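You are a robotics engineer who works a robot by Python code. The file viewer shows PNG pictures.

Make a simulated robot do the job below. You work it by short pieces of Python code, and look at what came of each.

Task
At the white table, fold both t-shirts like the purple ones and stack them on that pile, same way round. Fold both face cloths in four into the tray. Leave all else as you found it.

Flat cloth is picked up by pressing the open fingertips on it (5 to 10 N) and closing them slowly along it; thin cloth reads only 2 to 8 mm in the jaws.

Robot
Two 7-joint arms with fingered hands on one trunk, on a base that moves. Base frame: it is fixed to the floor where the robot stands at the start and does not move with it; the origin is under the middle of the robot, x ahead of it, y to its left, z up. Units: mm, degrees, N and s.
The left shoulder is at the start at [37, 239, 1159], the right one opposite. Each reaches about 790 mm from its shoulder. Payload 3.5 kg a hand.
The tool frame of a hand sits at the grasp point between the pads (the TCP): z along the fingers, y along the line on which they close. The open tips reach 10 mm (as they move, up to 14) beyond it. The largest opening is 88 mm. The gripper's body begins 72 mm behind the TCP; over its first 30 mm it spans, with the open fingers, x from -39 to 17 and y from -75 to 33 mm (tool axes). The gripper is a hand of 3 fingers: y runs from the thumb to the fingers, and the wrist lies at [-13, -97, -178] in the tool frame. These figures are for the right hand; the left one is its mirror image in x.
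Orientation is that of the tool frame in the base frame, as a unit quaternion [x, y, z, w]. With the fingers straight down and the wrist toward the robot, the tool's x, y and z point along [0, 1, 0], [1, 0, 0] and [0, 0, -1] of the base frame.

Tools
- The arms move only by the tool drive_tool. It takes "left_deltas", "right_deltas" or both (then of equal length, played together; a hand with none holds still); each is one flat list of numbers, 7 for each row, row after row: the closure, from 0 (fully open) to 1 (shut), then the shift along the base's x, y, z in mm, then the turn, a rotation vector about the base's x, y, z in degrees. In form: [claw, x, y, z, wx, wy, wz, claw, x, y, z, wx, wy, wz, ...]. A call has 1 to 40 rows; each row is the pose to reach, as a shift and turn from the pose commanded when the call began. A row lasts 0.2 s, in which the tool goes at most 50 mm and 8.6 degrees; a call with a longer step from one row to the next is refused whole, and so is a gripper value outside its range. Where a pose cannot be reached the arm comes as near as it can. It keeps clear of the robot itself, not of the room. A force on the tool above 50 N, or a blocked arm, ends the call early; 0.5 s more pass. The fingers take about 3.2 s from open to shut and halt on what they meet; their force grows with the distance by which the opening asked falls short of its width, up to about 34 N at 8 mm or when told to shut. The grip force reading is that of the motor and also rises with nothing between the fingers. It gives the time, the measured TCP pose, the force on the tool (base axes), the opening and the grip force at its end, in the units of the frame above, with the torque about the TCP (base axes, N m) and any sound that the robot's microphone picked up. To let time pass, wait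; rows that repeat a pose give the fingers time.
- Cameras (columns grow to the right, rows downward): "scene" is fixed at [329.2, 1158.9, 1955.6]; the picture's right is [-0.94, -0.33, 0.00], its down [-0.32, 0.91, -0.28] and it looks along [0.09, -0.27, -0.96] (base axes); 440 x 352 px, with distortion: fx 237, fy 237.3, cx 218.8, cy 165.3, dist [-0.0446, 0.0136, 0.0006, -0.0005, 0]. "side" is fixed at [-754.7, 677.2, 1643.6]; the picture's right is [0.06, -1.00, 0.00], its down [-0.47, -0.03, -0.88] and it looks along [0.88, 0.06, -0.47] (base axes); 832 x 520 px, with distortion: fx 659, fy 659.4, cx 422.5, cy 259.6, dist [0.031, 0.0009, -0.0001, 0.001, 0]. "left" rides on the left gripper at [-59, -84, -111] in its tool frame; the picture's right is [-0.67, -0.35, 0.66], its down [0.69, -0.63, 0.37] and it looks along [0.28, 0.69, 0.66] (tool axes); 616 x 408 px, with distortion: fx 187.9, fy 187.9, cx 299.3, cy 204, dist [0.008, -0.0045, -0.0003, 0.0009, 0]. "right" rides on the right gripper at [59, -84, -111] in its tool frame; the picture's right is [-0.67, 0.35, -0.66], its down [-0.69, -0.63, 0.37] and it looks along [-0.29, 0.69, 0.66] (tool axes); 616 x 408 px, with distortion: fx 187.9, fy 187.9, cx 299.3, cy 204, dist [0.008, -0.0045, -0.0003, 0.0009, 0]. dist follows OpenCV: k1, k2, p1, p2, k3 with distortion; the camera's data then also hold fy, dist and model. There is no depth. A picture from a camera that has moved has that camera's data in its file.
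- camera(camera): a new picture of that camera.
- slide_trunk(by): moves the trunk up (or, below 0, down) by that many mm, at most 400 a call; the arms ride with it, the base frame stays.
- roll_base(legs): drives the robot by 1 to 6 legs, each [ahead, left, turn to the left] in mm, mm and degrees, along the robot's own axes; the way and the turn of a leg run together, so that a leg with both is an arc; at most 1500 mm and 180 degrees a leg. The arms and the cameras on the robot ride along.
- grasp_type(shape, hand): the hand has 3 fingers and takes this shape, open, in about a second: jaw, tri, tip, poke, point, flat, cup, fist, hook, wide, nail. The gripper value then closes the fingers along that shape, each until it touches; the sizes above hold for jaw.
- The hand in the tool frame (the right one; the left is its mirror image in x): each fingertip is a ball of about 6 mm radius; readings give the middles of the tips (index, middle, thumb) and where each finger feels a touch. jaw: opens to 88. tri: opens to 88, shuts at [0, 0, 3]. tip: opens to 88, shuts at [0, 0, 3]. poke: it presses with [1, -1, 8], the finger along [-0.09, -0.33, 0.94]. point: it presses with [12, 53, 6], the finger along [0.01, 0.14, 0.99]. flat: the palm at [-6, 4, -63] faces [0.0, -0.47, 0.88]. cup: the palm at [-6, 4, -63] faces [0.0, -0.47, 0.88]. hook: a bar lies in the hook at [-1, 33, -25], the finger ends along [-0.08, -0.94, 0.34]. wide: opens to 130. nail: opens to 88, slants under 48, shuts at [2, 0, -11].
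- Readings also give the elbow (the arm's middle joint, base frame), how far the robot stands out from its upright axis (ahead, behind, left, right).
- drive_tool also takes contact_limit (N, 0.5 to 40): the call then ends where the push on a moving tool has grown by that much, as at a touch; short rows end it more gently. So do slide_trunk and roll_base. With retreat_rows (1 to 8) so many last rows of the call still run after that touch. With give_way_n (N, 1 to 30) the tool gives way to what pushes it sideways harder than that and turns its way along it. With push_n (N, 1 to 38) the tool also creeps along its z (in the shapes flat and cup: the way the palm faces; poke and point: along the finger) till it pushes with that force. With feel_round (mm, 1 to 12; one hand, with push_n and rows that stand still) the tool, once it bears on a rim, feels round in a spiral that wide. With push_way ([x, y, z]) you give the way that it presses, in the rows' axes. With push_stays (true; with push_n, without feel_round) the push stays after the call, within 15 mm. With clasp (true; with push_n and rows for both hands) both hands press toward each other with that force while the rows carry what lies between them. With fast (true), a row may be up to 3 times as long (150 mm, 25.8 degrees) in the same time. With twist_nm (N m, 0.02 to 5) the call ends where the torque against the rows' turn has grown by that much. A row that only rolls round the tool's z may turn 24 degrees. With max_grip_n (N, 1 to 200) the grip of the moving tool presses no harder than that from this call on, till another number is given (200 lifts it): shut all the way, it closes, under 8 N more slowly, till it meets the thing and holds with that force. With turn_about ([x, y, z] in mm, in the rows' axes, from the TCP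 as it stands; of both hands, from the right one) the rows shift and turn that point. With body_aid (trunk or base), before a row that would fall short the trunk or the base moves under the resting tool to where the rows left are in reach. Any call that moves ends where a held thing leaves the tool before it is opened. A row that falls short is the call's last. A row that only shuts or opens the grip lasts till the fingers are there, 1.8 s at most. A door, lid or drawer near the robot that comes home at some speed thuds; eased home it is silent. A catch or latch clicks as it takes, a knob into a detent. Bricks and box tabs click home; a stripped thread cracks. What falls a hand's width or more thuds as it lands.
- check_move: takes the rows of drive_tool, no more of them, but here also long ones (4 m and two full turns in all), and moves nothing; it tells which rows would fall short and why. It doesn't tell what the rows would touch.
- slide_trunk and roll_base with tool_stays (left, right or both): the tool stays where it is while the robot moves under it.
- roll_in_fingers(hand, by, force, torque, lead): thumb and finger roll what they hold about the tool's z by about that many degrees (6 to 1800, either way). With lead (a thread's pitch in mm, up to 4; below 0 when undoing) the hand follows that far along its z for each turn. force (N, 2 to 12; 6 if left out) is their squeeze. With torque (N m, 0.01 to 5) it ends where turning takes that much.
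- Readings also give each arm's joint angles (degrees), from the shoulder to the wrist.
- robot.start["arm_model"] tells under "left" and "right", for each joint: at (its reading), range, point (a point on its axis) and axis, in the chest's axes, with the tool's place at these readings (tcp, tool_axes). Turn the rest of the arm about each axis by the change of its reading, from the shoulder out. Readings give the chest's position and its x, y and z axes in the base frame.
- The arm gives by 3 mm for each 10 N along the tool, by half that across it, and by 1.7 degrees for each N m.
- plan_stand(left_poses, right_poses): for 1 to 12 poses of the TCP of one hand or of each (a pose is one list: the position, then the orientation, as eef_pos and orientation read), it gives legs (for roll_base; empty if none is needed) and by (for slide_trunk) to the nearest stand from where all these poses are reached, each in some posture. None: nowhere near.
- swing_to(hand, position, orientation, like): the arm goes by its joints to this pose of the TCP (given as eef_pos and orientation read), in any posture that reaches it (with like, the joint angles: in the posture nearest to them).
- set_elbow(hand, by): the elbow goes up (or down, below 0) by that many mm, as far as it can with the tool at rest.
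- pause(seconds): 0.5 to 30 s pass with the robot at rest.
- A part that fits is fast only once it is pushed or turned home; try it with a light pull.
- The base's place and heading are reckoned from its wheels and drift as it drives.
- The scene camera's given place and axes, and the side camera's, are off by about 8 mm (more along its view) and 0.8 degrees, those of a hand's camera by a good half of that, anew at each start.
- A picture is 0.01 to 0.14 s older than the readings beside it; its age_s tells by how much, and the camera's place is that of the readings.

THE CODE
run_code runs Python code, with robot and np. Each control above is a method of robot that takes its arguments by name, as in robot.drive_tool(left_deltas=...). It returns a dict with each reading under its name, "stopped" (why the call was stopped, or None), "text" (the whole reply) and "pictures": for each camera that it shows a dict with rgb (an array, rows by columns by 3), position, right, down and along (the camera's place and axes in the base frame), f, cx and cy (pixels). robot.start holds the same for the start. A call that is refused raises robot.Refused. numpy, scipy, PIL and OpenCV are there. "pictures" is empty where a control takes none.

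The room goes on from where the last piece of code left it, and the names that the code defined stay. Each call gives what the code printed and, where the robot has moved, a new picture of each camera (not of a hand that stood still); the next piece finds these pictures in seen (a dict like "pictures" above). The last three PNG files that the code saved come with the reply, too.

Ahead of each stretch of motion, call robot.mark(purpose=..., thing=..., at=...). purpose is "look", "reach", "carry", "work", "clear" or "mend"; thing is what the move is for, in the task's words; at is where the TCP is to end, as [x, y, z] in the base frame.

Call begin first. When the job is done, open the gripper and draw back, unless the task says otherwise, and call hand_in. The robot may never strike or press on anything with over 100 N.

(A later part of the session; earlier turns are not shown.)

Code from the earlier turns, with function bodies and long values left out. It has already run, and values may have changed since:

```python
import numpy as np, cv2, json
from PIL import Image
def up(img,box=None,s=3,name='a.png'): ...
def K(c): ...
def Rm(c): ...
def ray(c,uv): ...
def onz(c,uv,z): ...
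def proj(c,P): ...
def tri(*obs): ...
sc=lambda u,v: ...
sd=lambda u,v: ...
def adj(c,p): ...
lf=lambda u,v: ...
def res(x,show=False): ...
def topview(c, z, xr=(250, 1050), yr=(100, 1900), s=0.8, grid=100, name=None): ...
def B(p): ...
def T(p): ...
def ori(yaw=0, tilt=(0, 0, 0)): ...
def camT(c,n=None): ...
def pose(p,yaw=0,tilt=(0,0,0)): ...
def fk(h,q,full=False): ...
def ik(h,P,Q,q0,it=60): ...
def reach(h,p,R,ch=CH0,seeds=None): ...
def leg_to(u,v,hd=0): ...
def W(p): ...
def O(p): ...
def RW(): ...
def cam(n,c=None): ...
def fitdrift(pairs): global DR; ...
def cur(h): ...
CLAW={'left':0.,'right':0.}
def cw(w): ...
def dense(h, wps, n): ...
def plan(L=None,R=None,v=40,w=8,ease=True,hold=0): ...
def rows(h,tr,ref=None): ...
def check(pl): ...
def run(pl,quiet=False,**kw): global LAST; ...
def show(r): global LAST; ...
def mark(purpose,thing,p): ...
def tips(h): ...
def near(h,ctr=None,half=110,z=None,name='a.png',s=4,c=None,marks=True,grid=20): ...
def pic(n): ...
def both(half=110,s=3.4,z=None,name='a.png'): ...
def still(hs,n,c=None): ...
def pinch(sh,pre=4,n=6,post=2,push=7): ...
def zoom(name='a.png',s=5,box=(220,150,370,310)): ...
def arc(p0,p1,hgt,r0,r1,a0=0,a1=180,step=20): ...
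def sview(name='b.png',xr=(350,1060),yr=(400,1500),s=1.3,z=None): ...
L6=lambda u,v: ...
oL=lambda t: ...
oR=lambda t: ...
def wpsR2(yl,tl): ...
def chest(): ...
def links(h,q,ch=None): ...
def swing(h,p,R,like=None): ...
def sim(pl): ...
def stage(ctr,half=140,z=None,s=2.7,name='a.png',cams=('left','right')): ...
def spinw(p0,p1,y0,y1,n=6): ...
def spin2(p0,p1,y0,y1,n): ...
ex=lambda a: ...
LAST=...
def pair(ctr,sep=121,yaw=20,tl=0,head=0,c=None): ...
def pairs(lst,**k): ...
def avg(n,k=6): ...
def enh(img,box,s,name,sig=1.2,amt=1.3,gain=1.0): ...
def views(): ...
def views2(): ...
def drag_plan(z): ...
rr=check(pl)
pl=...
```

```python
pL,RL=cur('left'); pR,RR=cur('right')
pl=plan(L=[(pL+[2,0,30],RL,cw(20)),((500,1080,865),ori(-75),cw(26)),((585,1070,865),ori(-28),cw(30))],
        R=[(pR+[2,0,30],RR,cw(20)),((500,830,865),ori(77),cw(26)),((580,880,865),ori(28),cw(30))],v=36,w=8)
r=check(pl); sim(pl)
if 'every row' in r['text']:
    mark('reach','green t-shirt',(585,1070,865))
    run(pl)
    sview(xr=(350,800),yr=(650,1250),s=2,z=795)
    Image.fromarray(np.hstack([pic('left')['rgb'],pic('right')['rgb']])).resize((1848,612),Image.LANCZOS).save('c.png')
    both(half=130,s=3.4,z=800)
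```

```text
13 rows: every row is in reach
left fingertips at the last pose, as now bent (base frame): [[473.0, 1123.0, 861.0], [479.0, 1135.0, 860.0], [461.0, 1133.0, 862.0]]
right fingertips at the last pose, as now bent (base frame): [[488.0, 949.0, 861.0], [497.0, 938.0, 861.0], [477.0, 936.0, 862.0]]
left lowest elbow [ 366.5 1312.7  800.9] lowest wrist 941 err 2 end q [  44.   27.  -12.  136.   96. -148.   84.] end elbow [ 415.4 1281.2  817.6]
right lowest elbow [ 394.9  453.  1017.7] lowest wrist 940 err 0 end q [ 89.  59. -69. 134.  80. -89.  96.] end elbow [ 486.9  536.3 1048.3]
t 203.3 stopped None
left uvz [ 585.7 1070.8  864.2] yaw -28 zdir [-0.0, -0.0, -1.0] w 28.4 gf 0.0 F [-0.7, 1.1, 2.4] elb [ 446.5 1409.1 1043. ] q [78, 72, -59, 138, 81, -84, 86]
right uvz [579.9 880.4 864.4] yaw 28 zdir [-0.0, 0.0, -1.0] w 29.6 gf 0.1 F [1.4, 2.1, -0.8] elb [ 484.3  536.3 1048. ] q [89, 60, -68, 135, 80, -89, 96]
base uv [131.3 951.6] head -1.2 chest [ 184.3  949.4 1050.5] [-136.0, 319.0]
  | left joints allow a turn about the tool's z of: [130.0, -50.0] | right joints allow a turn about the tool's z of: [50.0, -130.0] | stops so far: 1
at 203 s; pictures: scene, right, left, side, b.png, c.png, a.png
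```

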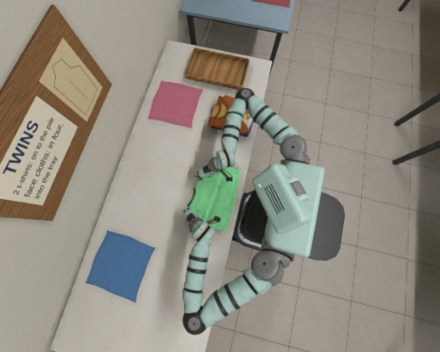

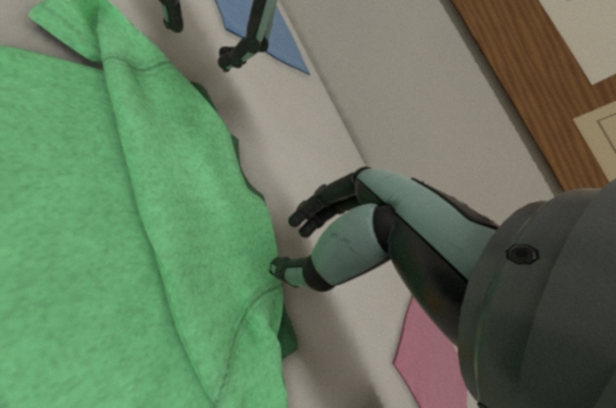

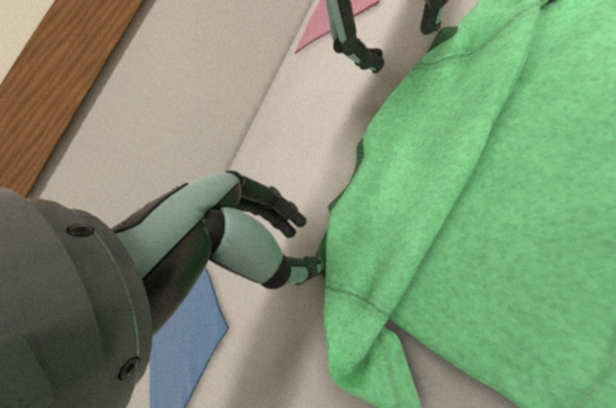

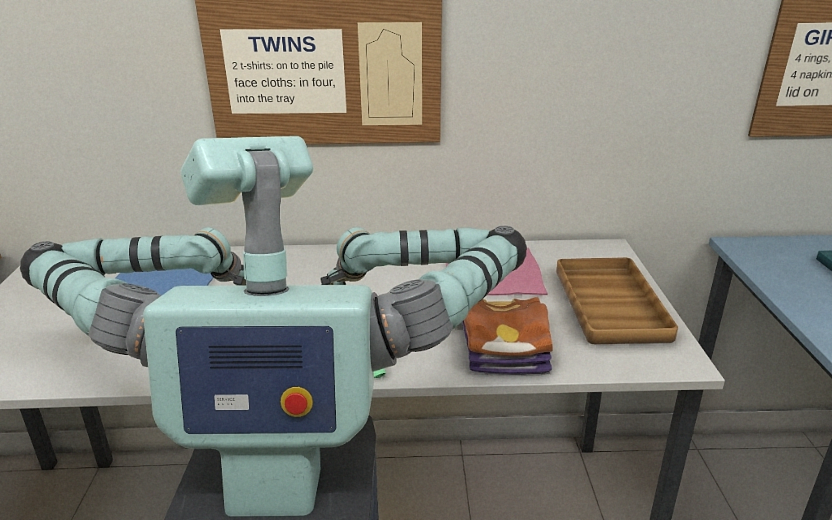

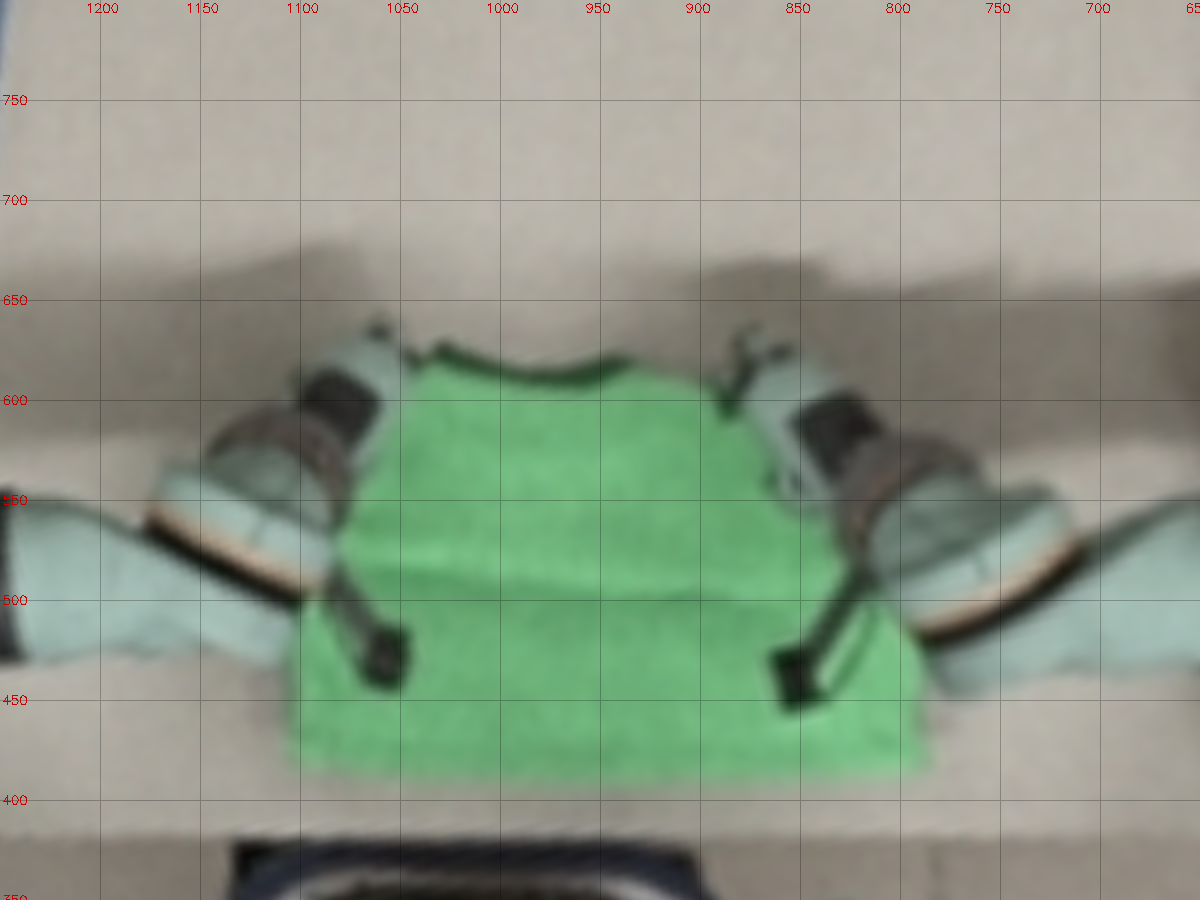

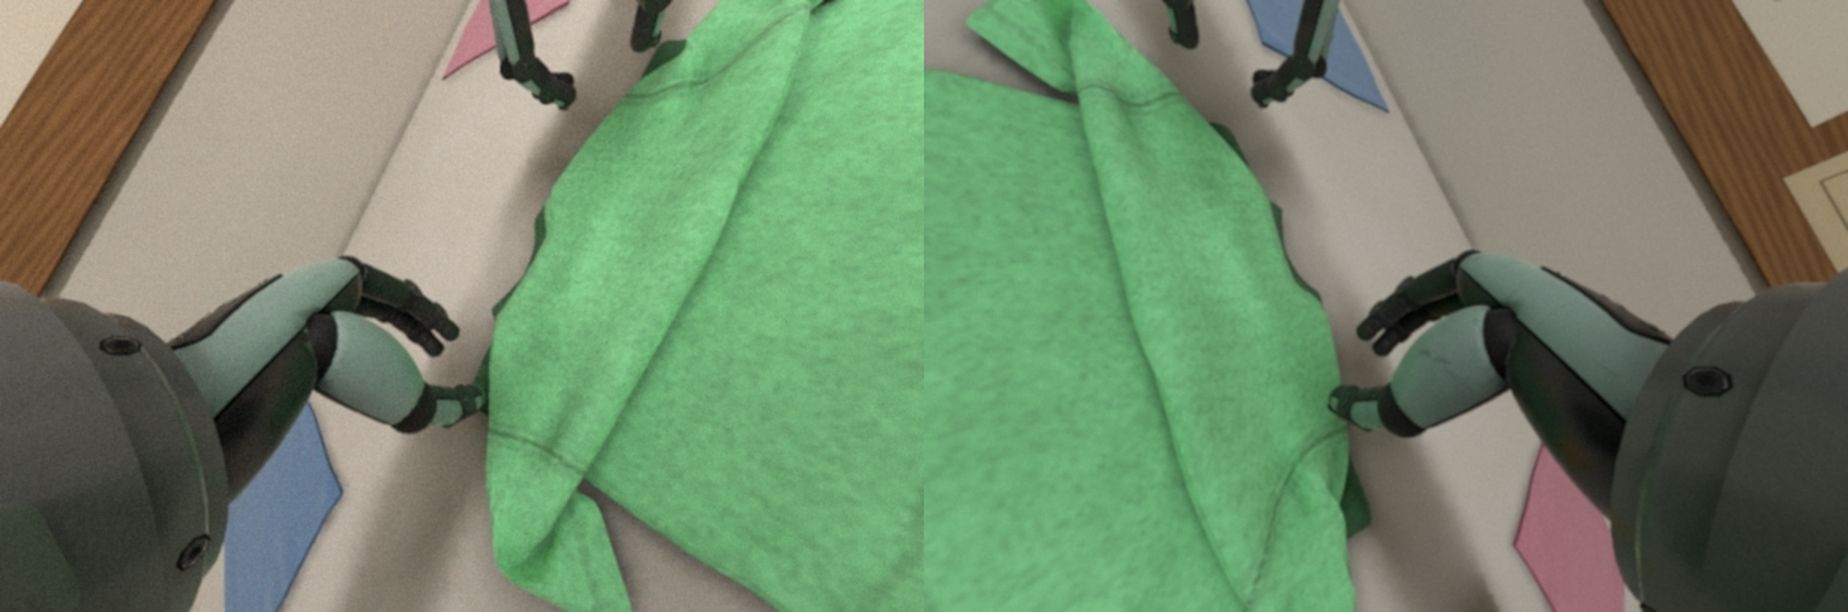

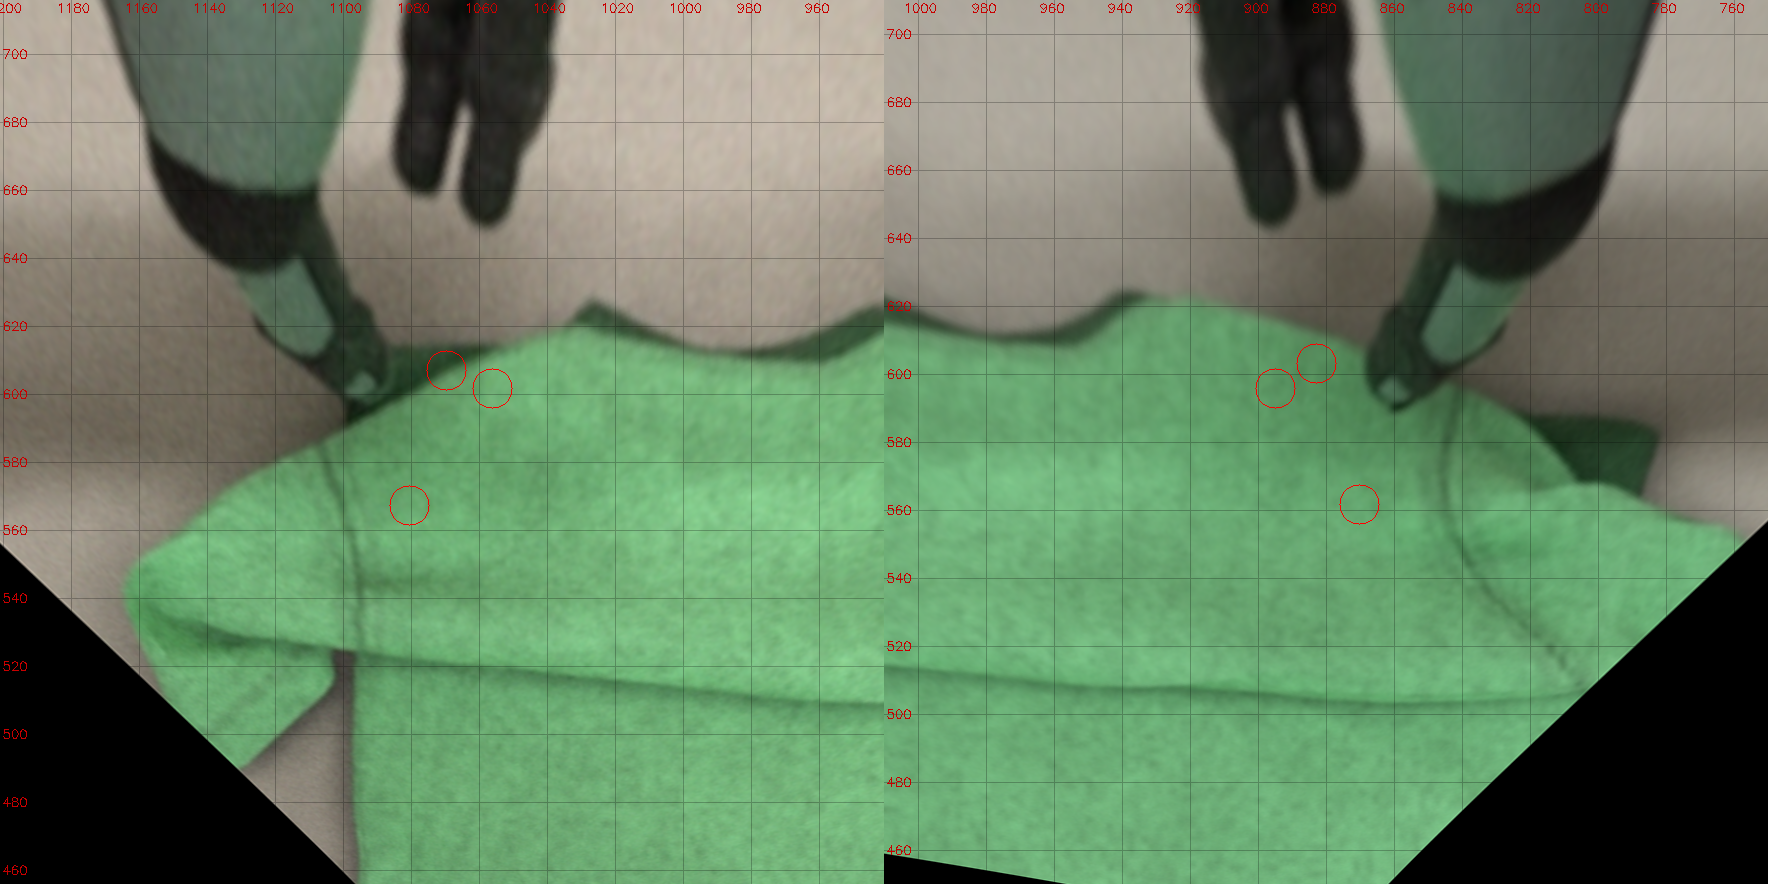

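```python
cL=pic('left'); cR=pic('right')
ims=[]
for z in (795,810,825):
    a=topview(cL,z,xr=(490,660),yr=(770,1180),s=2.2,grid=20); b=topview(cR,z,xr=(490,660),yr=(770,1180),s=2.2,grid=20)
    ims.append(np.hstack([a,b]))
Image.fromarray(np.vstack(ims)).save('a.png')
```

```text
at 203 s; pictures: a.png
```

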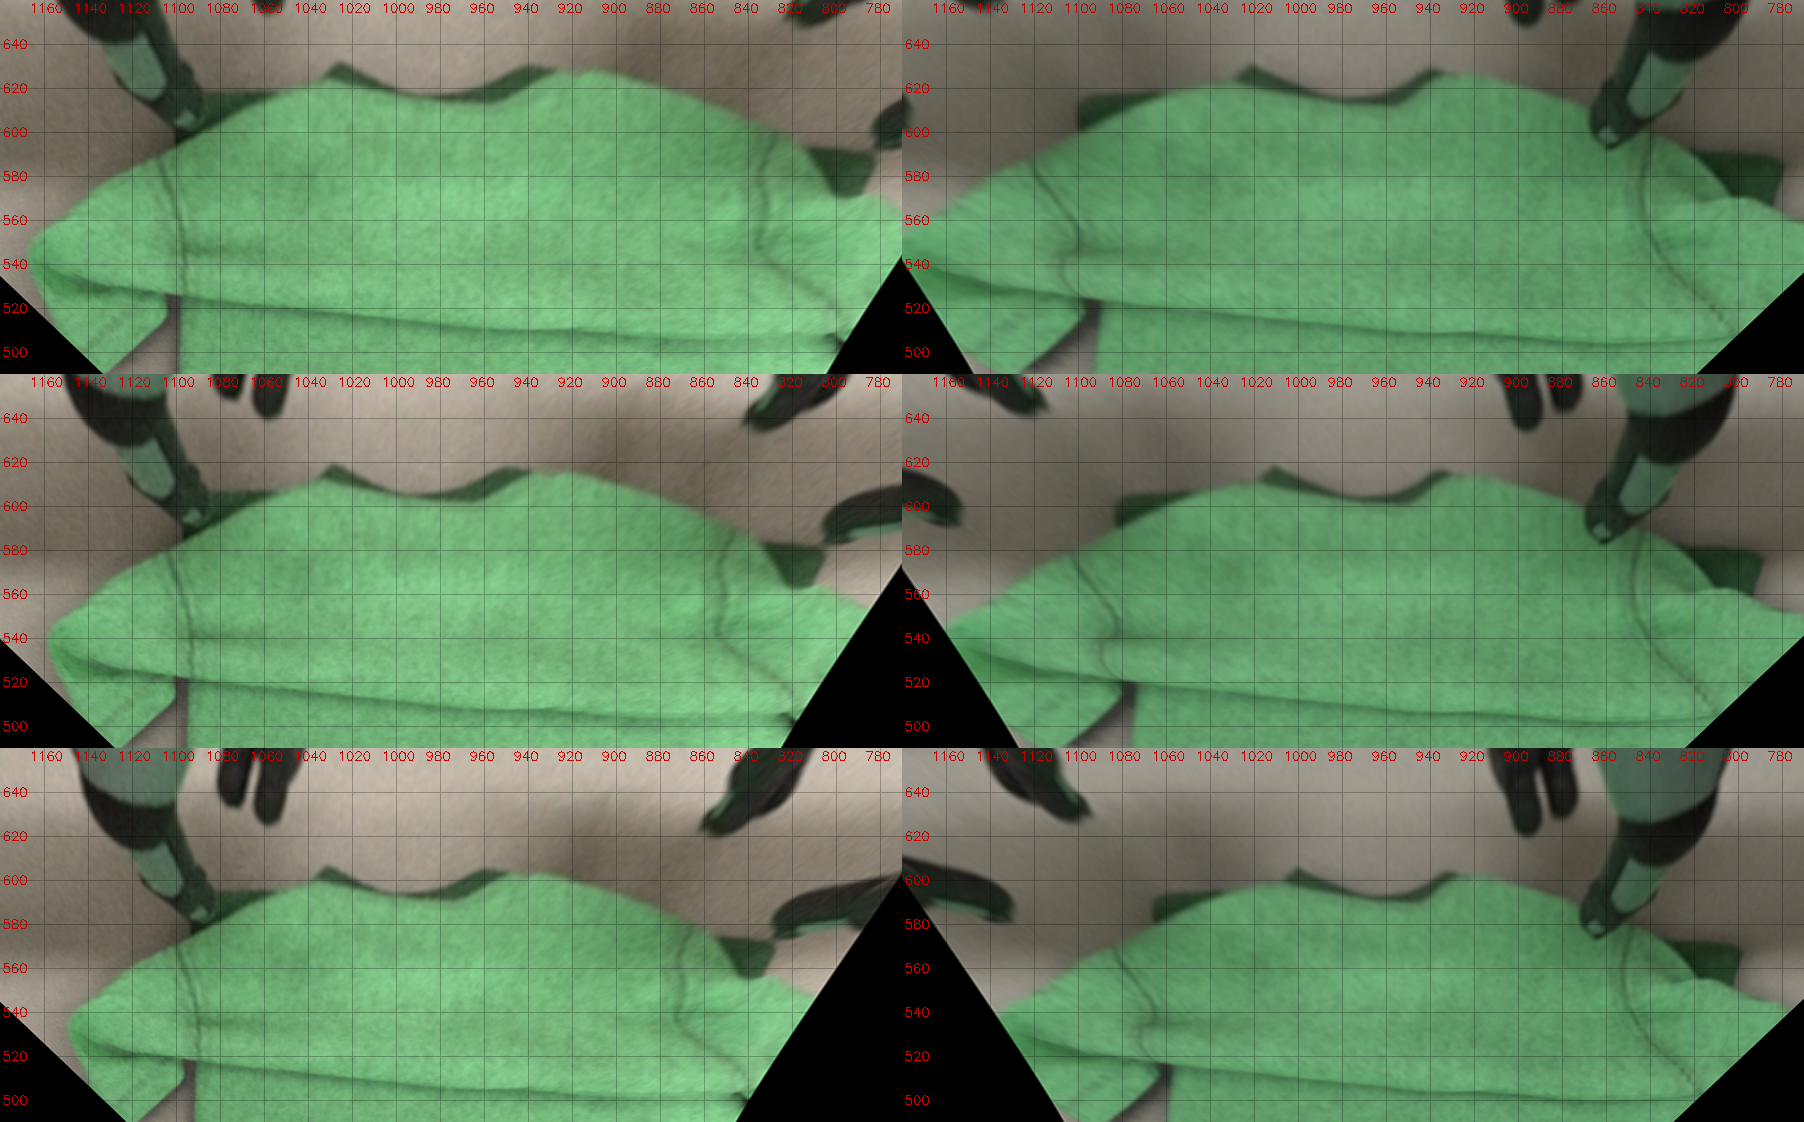

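```python
for a,yl,yr in [(40,-5,5),(40,-15,15),(32,-10,10)]:
    RLs=ori(yl)*ex(a); RRs=ori(yr)*ex(a)
    pl=plan(L=[((590,1112,845),ori(-15)*ex(a*.7),cw(26)),((578,1122,812),RLs,cw(26))],R=[((620,893,845),ori(15)*ex(a*.7),cw(26)),((619,895,812),RRs,cw(26))],v=30,w=8)
    print(a,yl,yr,RLs.as_matrix()[:,2]); r=check(pl); sim(pl)
```

```text
40 -5 5 [-0.6  0.1 -0.8]
7 rows: every row is in reach
left fingertips at the last pose, as now bent (base frame): [[468.0, 1175.0, 795.0], [468.0, 1189.0, 796.0], [437.0, 1179.0, 823.0]]
right fingertips at the last pose, as now bent (base frame): [[534.0, 967.0, 795.0], [536.0, 953.0, 794.0], [504.0, 956.0, 823.0]]
left lowest elbow [ 448.6 1407.8 1047.3] lowest wrist 956 err 0 end q [  87.   66.  -73.  112.  121. -100.   92.] end elbow [ 478.  1378.1 1052.1]
right lowest elbow [ 532.8  631.  1049.6] lowest wrist 956 err 0 end q [  98.   41.  -79.   90.  123. -101.   95.] end elbow [ 532.8  631.  1049.6]
40 -15 15 [-0.6  0.2 -0.8]
7 rows: every row is in reach
left fingertips at the last pose, as now bent (base frame): [[467.0, 1173.0, 795.0], [469.0, 1187.0, 796.0], [438.0, 1182.0, 823.0]]
right fingertips at the last pose, as now bent (base frame): [[533.0, 969.0, 795.0], [537.0, 956.0, 794.0], [505.0, 953.0, 823.0]]
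left lowest elbow [ 448.8 1407.6 1046.8] lowest wrist 956 err 0 end q [  87.   65.  -72.  112.  121. -102.   83.] end elbow [ 482.  1373.3 1048.5]
right lowest elbow [ 534.3  637.1 1045.6] lowest wrist 956 err 0 end q [  98.   39.  -78.   89.  123. -102.   86.] end elbow [ 534.3  637.1 1045.6]
32 -10 10 [-0.5  0.1 -0.8]
6 rows: every row is in reach
left fingertips at the last pose, as now bent (base frame): [[470.0, 1174.0, 797.0], [471.0, 1188.0, 798.0], [436.0, 1181.0, 821.0]]
right fingertips at the last pose, as now bent (base frame): [[535.0, 969.0, 797.0], [539.0, 955.0, 796.0], [503.0, 954.0, 820.0]]
left lowest elbow [ 447.8 1408.5 1047.1] lowest wrist 959 err 0 end q [ 84.  68. -70. 119. 111. -97.  90.] end elbow [ 467.8 1389.3 1048.6]
right lowest elbow [ 528.9  618.5 1046.1] lowest wrist 959 err 0 end q [ 96.  43. -77.  98. 113. -98.  95.] end elbow [ 528.9  618.5 1046.1]
at 203 s; pictures: scene, side
```

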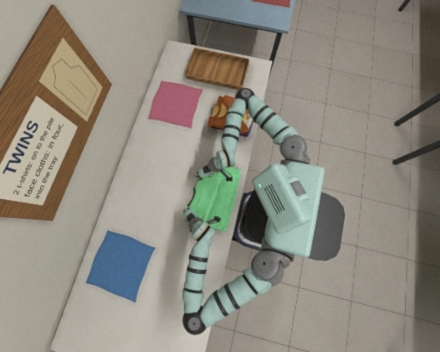

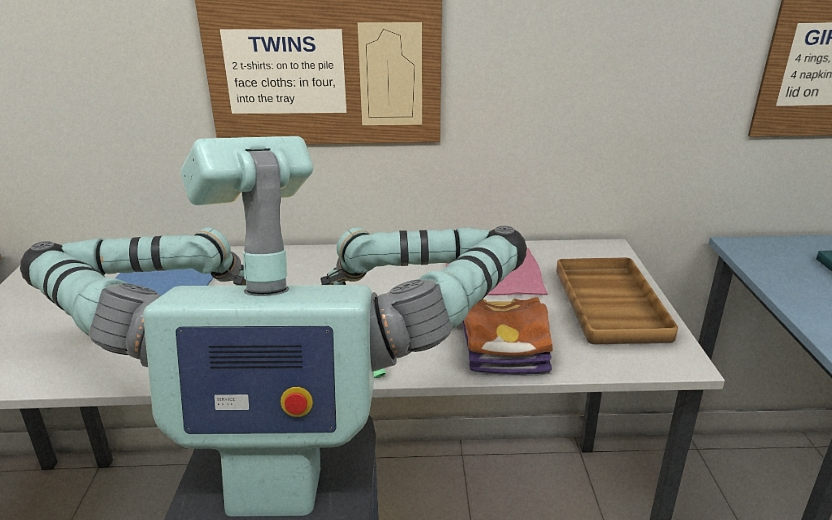

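```python
a=40
RLs=ori(-5)*ex(a); RRs=ori(5)*ex(a)
pl=plan(L=[((588,1112,845),ori(-13)*ex(a*.7),cw(27)),((580,1123,810),RLs,cw(26))],R=[((618,893,845),ori(13)*ex(a*.7),cw(27)),((620,895,810),RRs,cw(26))],v=24,w=7)
mark('reach','green t-shirt',(580,1123,810))
run(pl)
print(tips('left'),tips('right'))
both(half=70,s=6,z=804)
Image.fromarray(np.hstack([pic('left')['rgb'],pic('right')['rgb']])).resize((1848,612),Image.LANCZOS).save('c.png')
```

```text
t 205.2 stopped None
left uvz [ 579.9 1123.1  809.3] yaw -5 zdir [-0.64, 0.06, -0.76] w 26.5 gf 0.1 F [0.3, 0.8, 1.9] elb [ 476.4 1379.6 1052. ] q [87, 66, -73, 112, 121, -100, 92]
right uvz [619.6 895.5 809.2] yaw 5 zdir [-0.64, -0.06, -0.76] w 26.9 gf 0.0 F [1.9, 2.9, -3.8] elb [ 530.4  631.7 1051. ] q [98, 41, -80, 91, 123, -101, 95]
base uv [131.3 951.6] head -1.2 chest [ 185.3  949.7 1050.5] [-136.0, 319.0]
  | left joints allow a turn about the tool's z of: [90.0, -80.0] | right joints allow a turn about the tool's z of: [70.0, -100.0] | stops so far: 1
[[ 592.6 1116.7  794. ]
 [ 593.2 1130.8  795.4]
 [ 563.3 1124.9  821. ]] [[631.6 902.2 794.2]
 [633.1 888.  794.3]
 [603.  894.5 820.6]]
at 205 s; pictures: scene, right, left, side, a.png, c.png
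```

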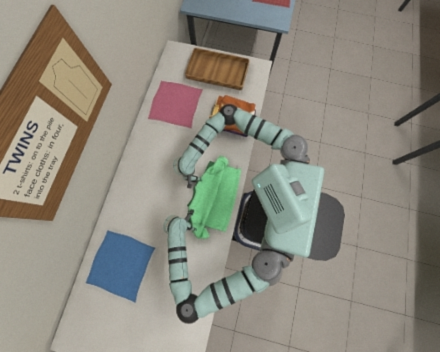

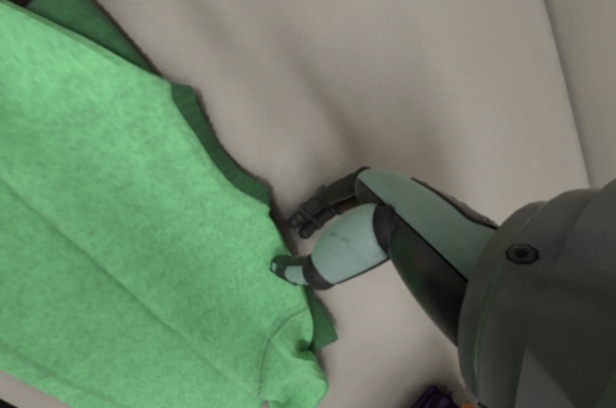

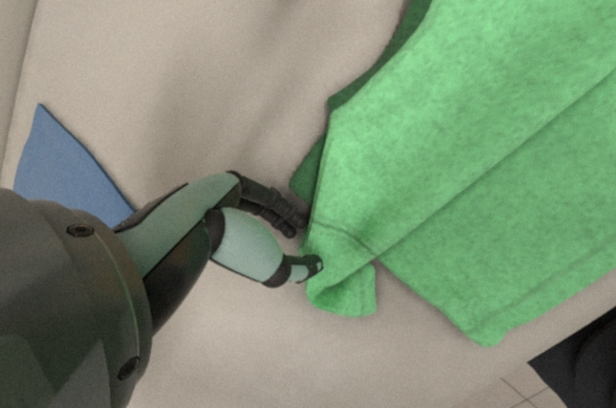

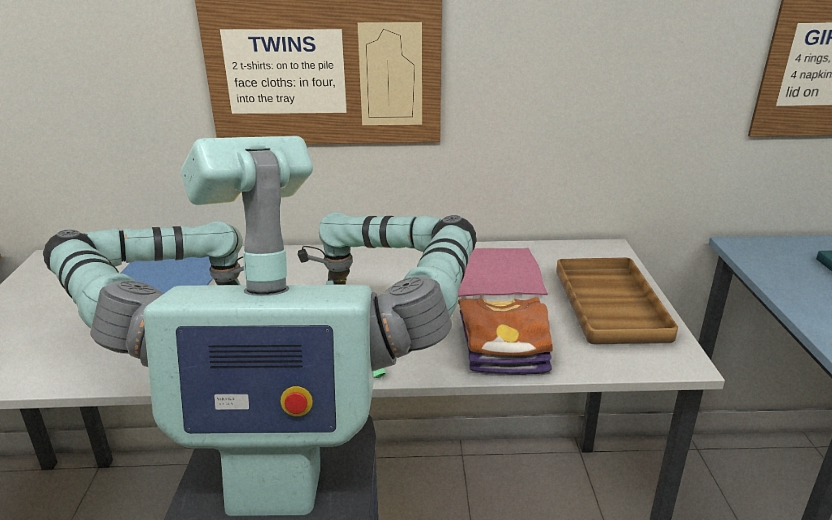

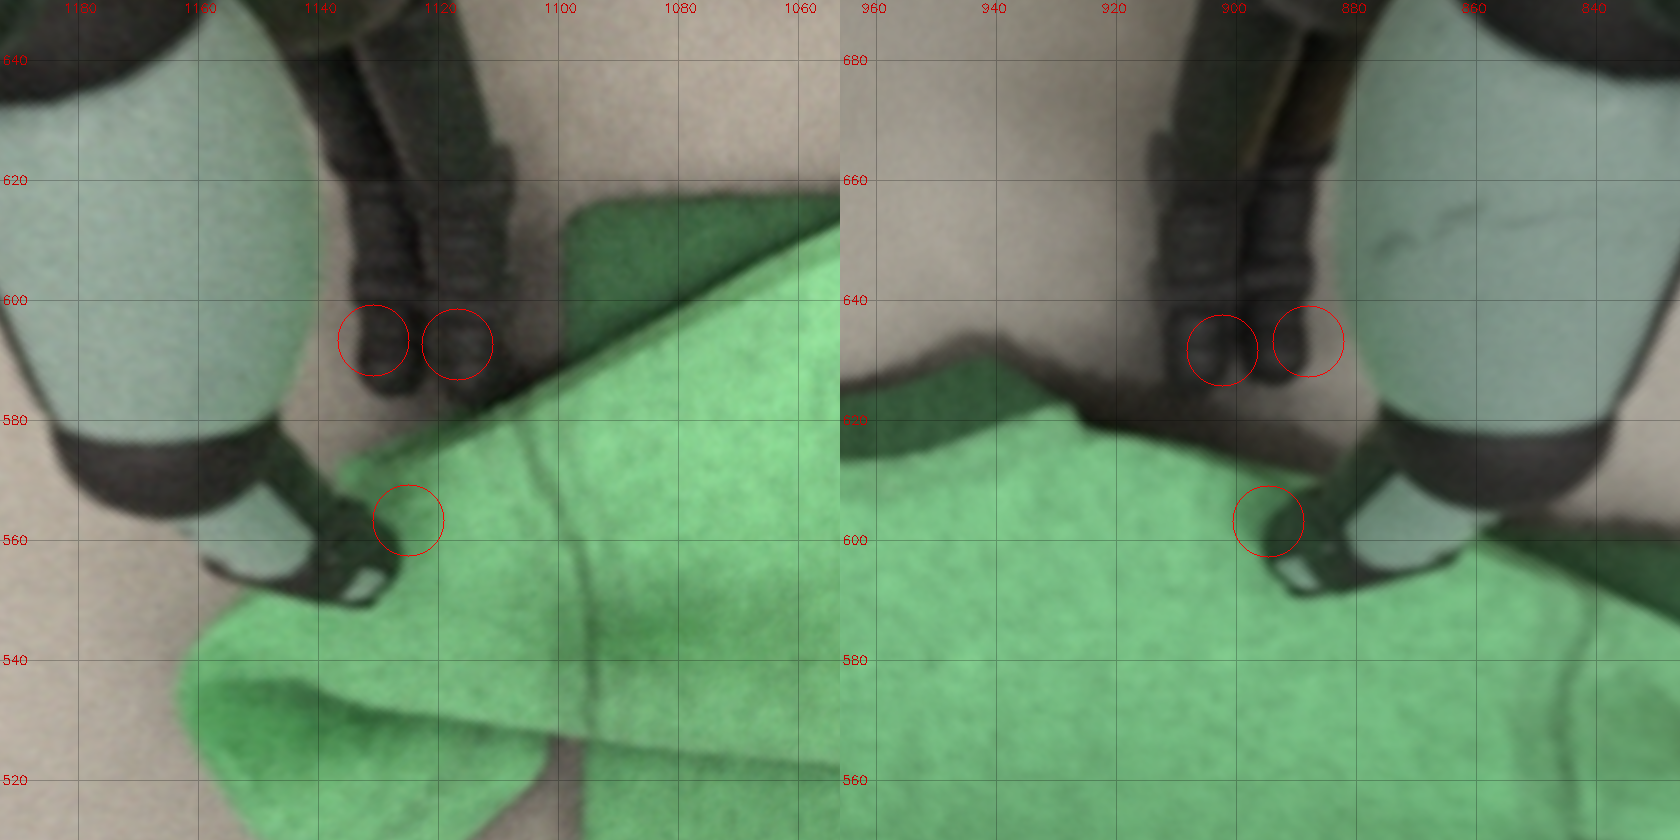

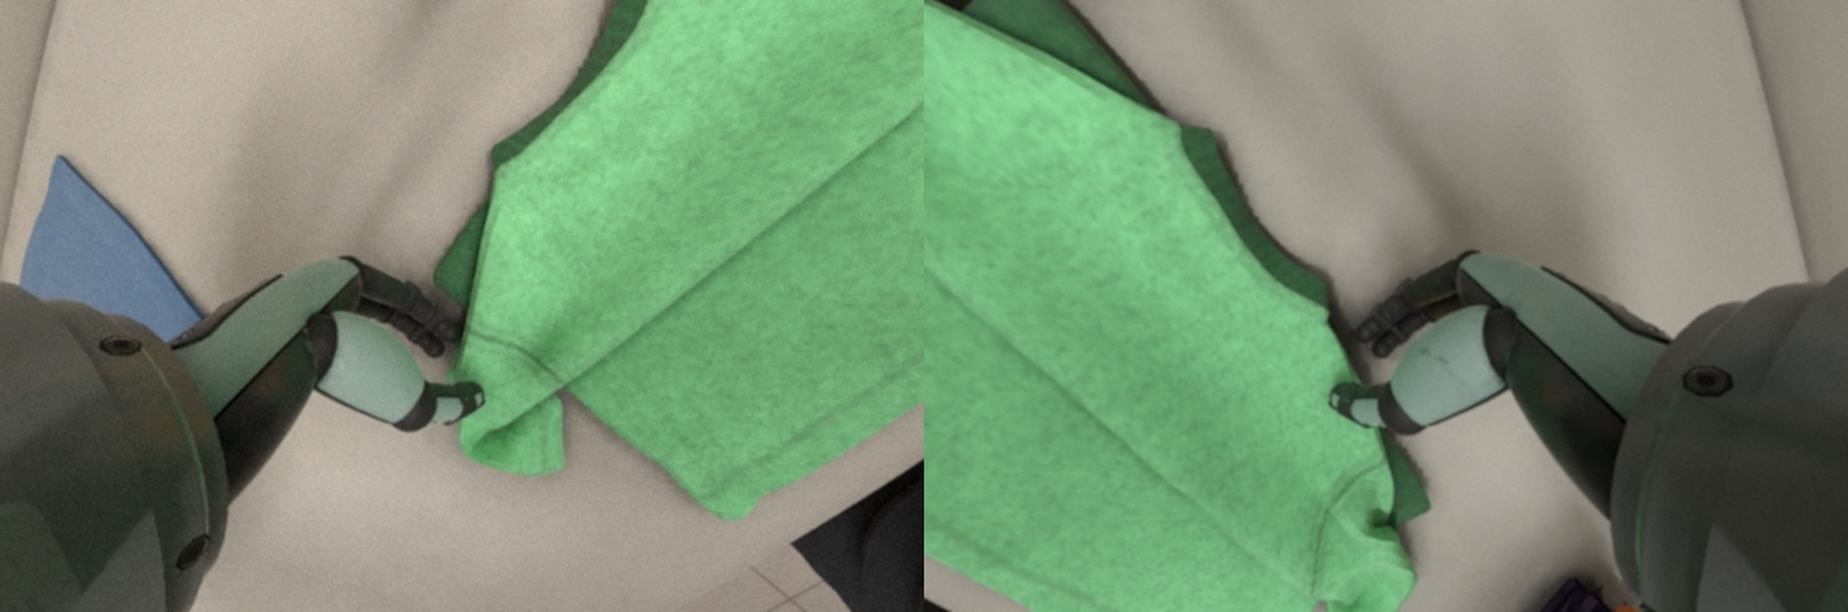

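```python
pl=plan(L=[((574,1123,805),RLs,cw(26)),((566,1123,805),RLs,cw(24))],R=[((614,898,805),RRs,cw(26)),((606,898,805),RRs,cw(24))],v=6,w=7,ease=False)
for h,p0 in (('left',np.array([566,1123,805.])),('right',np.array([606,898,805.]))):
    R_=RLs if h=='left' else RRs; c0=cw(24)
    for i in range(1,6): pl[h].append((p0+np.array([-5,0,1.5])*i/5,R_,c0+(1-c0)*i/5))
    pl[h]+= [pl[h][-1]]*2
mark('reach','green t-shirt',(561,1123,806))
run(pl)
both(half=70,s=6,z=804)
Image.fromarray(np.hstack([pic('left')['rgb'],pic('right')['rgb']])).resize((1848,612),Image.LANCZOS).save('c.png')
```

```text
t 207.7 stopped None
left uvz [ 561.4 1122.3  806.6] yaw -5 zdir [-0.64, 0.06, -0.77] w 7.1 gf 12.6 F [2.3, 1.6, 2.0] elb [ 471.1 1386.2 1053. ] q [86, 68, -74, 117, 119, -99, 94]
right uvz [601.7 897.3 806.9] yaw 5 zdir [-0.64, -0.05, -0.76] w 0.0 gf 11.2 F [0.9, 3.4, -2.9] elb [ 528.6  624.9 1051. ] q [98, 42, -80, 96, 122, -99, 98]
base uv [131.3 951.6] head -1.2 chest [ 185.1  949.7 1050.5] [-136.0, 319.0]
  | left joints allow a turn about the tool's z of: [90.0, -80.0] | right joints allow a turn about the tool's z of: [70.0, -100.0] | stops so far: 1
at 208 s; pictures: scene, right, left, side, a.png, c.png
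```

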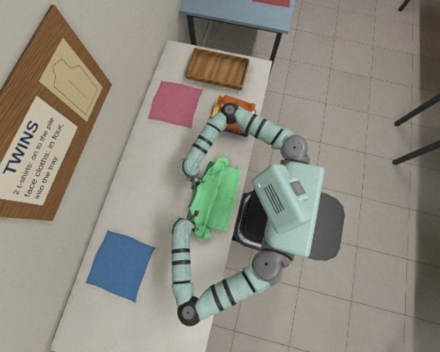

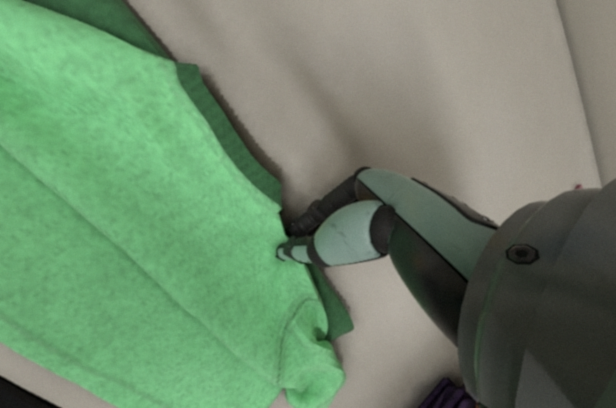

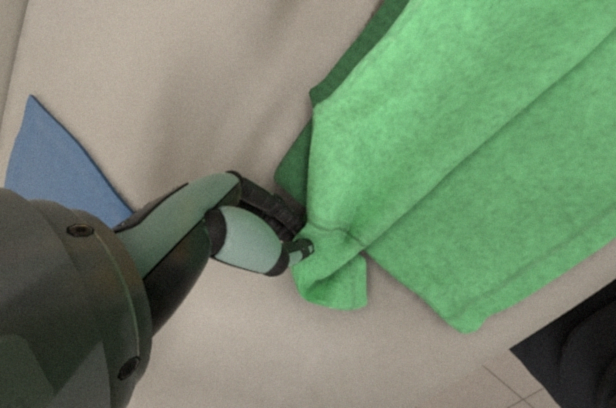

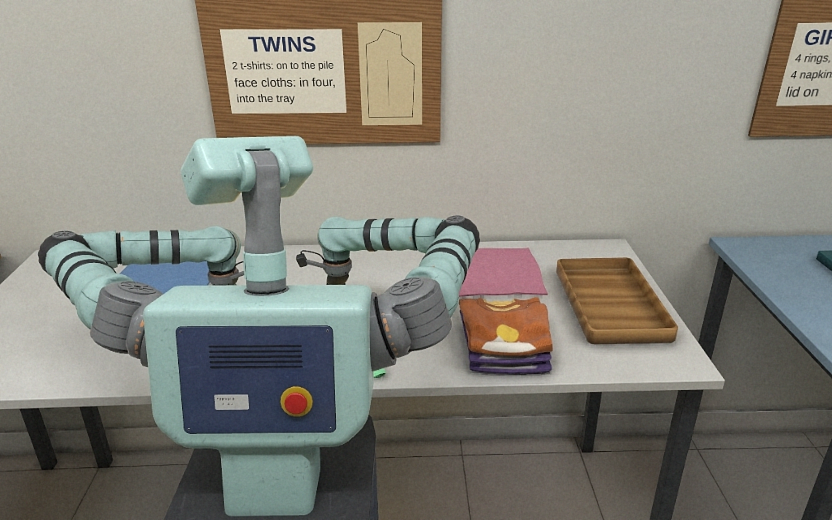

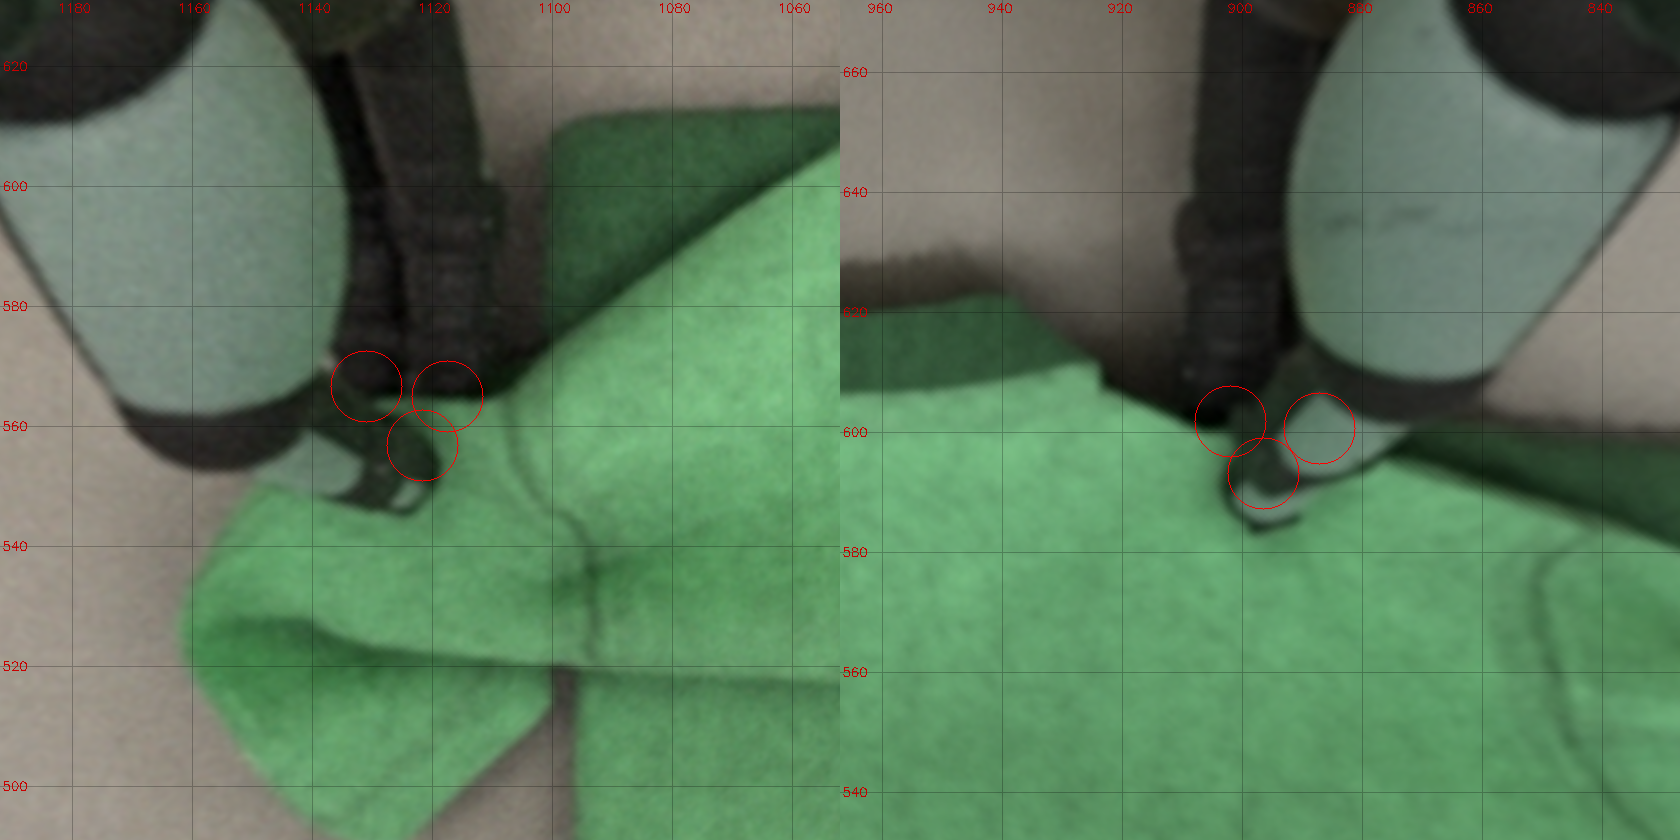

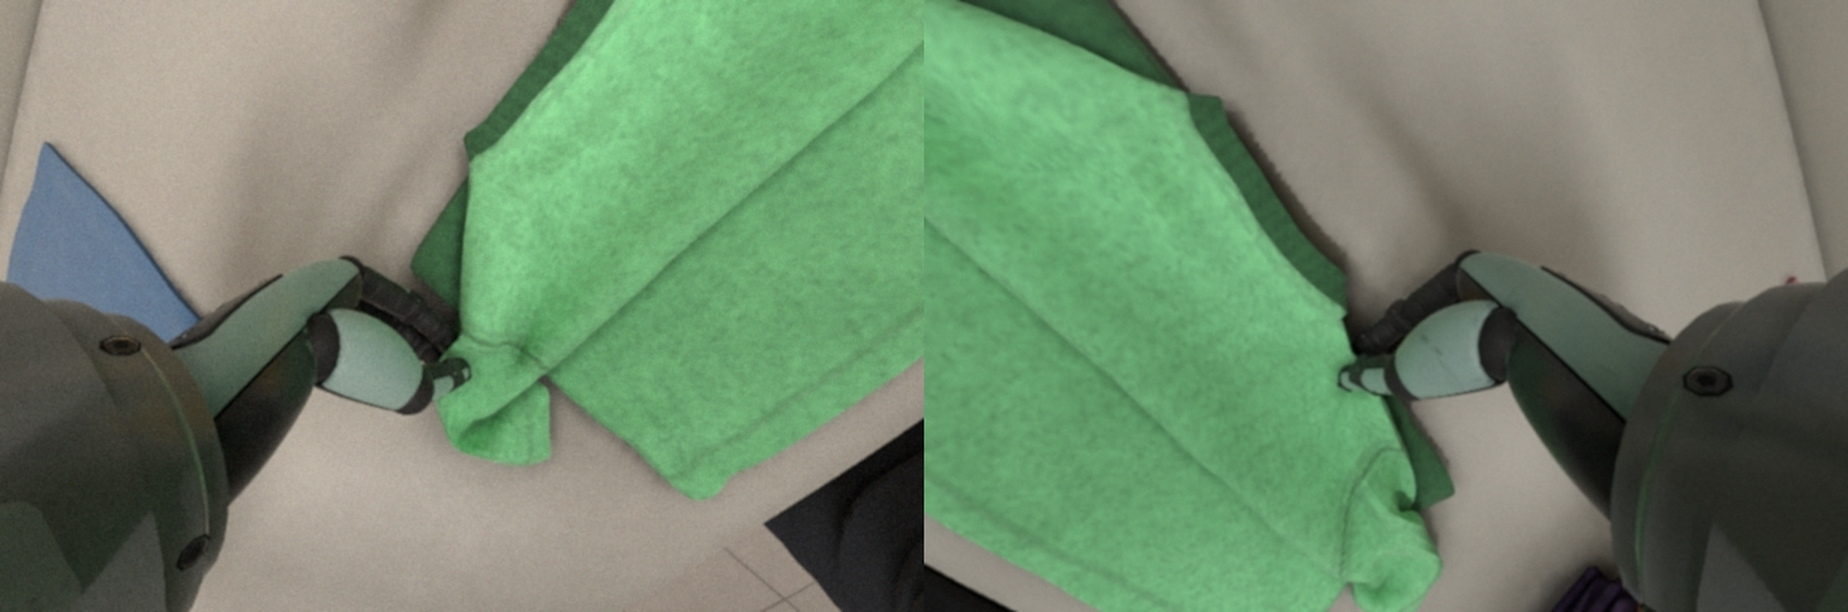

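```python
pL,_=cur('left'); pR,_=cur('right')
pl=plan(L=[((577,1119,850),ori(-10)*ex(28),1)],R=[((616,893,852),ori(10)*ex(28),1)],v=16,w=7)
mark('work','green t-shirt',(577,1119,850))
run(pl)
Image.fromarray(np.hstack([pic('left')['rgb'],pic('right')['rgb']])).resize((1848,612),Image.LANCZOS).save('c.png')
zoom()
```

```text
t 209.4 stopped None
left uvz [ 576.7 1119.5  849.4] yaw -9 zdir [-0.47, 0.08, -0.88] w 7.1 gf 12.1 F [0.1, 0.8, 1.7] elb [ 461.1 1395.4 1076. ] q [90, 72, -70, 123, 114, -98, 94]
right uvz [615.9 893.3 851.3] yaw 10 zdir [-0.46, -0.08, -0.88] w 0.0 gf 12.0 F [3.1, 2.3, -2.1] elb [ 521.6  607.5 1079. ] q [101, 47, -77, 104, 114, -98, 98]
base uv [131.3 951.6] head -1.2 chest [ 185.   949.6 1050.5] [-136.0, 319.0]
  | left joints allow a turn about the tool's z of: [90.0, -90.0] | right joints allow a turn about the tool's z of: [80.0, -110.0] | stops so far: 1
at 209 s; pictures: scene, right, left, side, c.png, a.png
```

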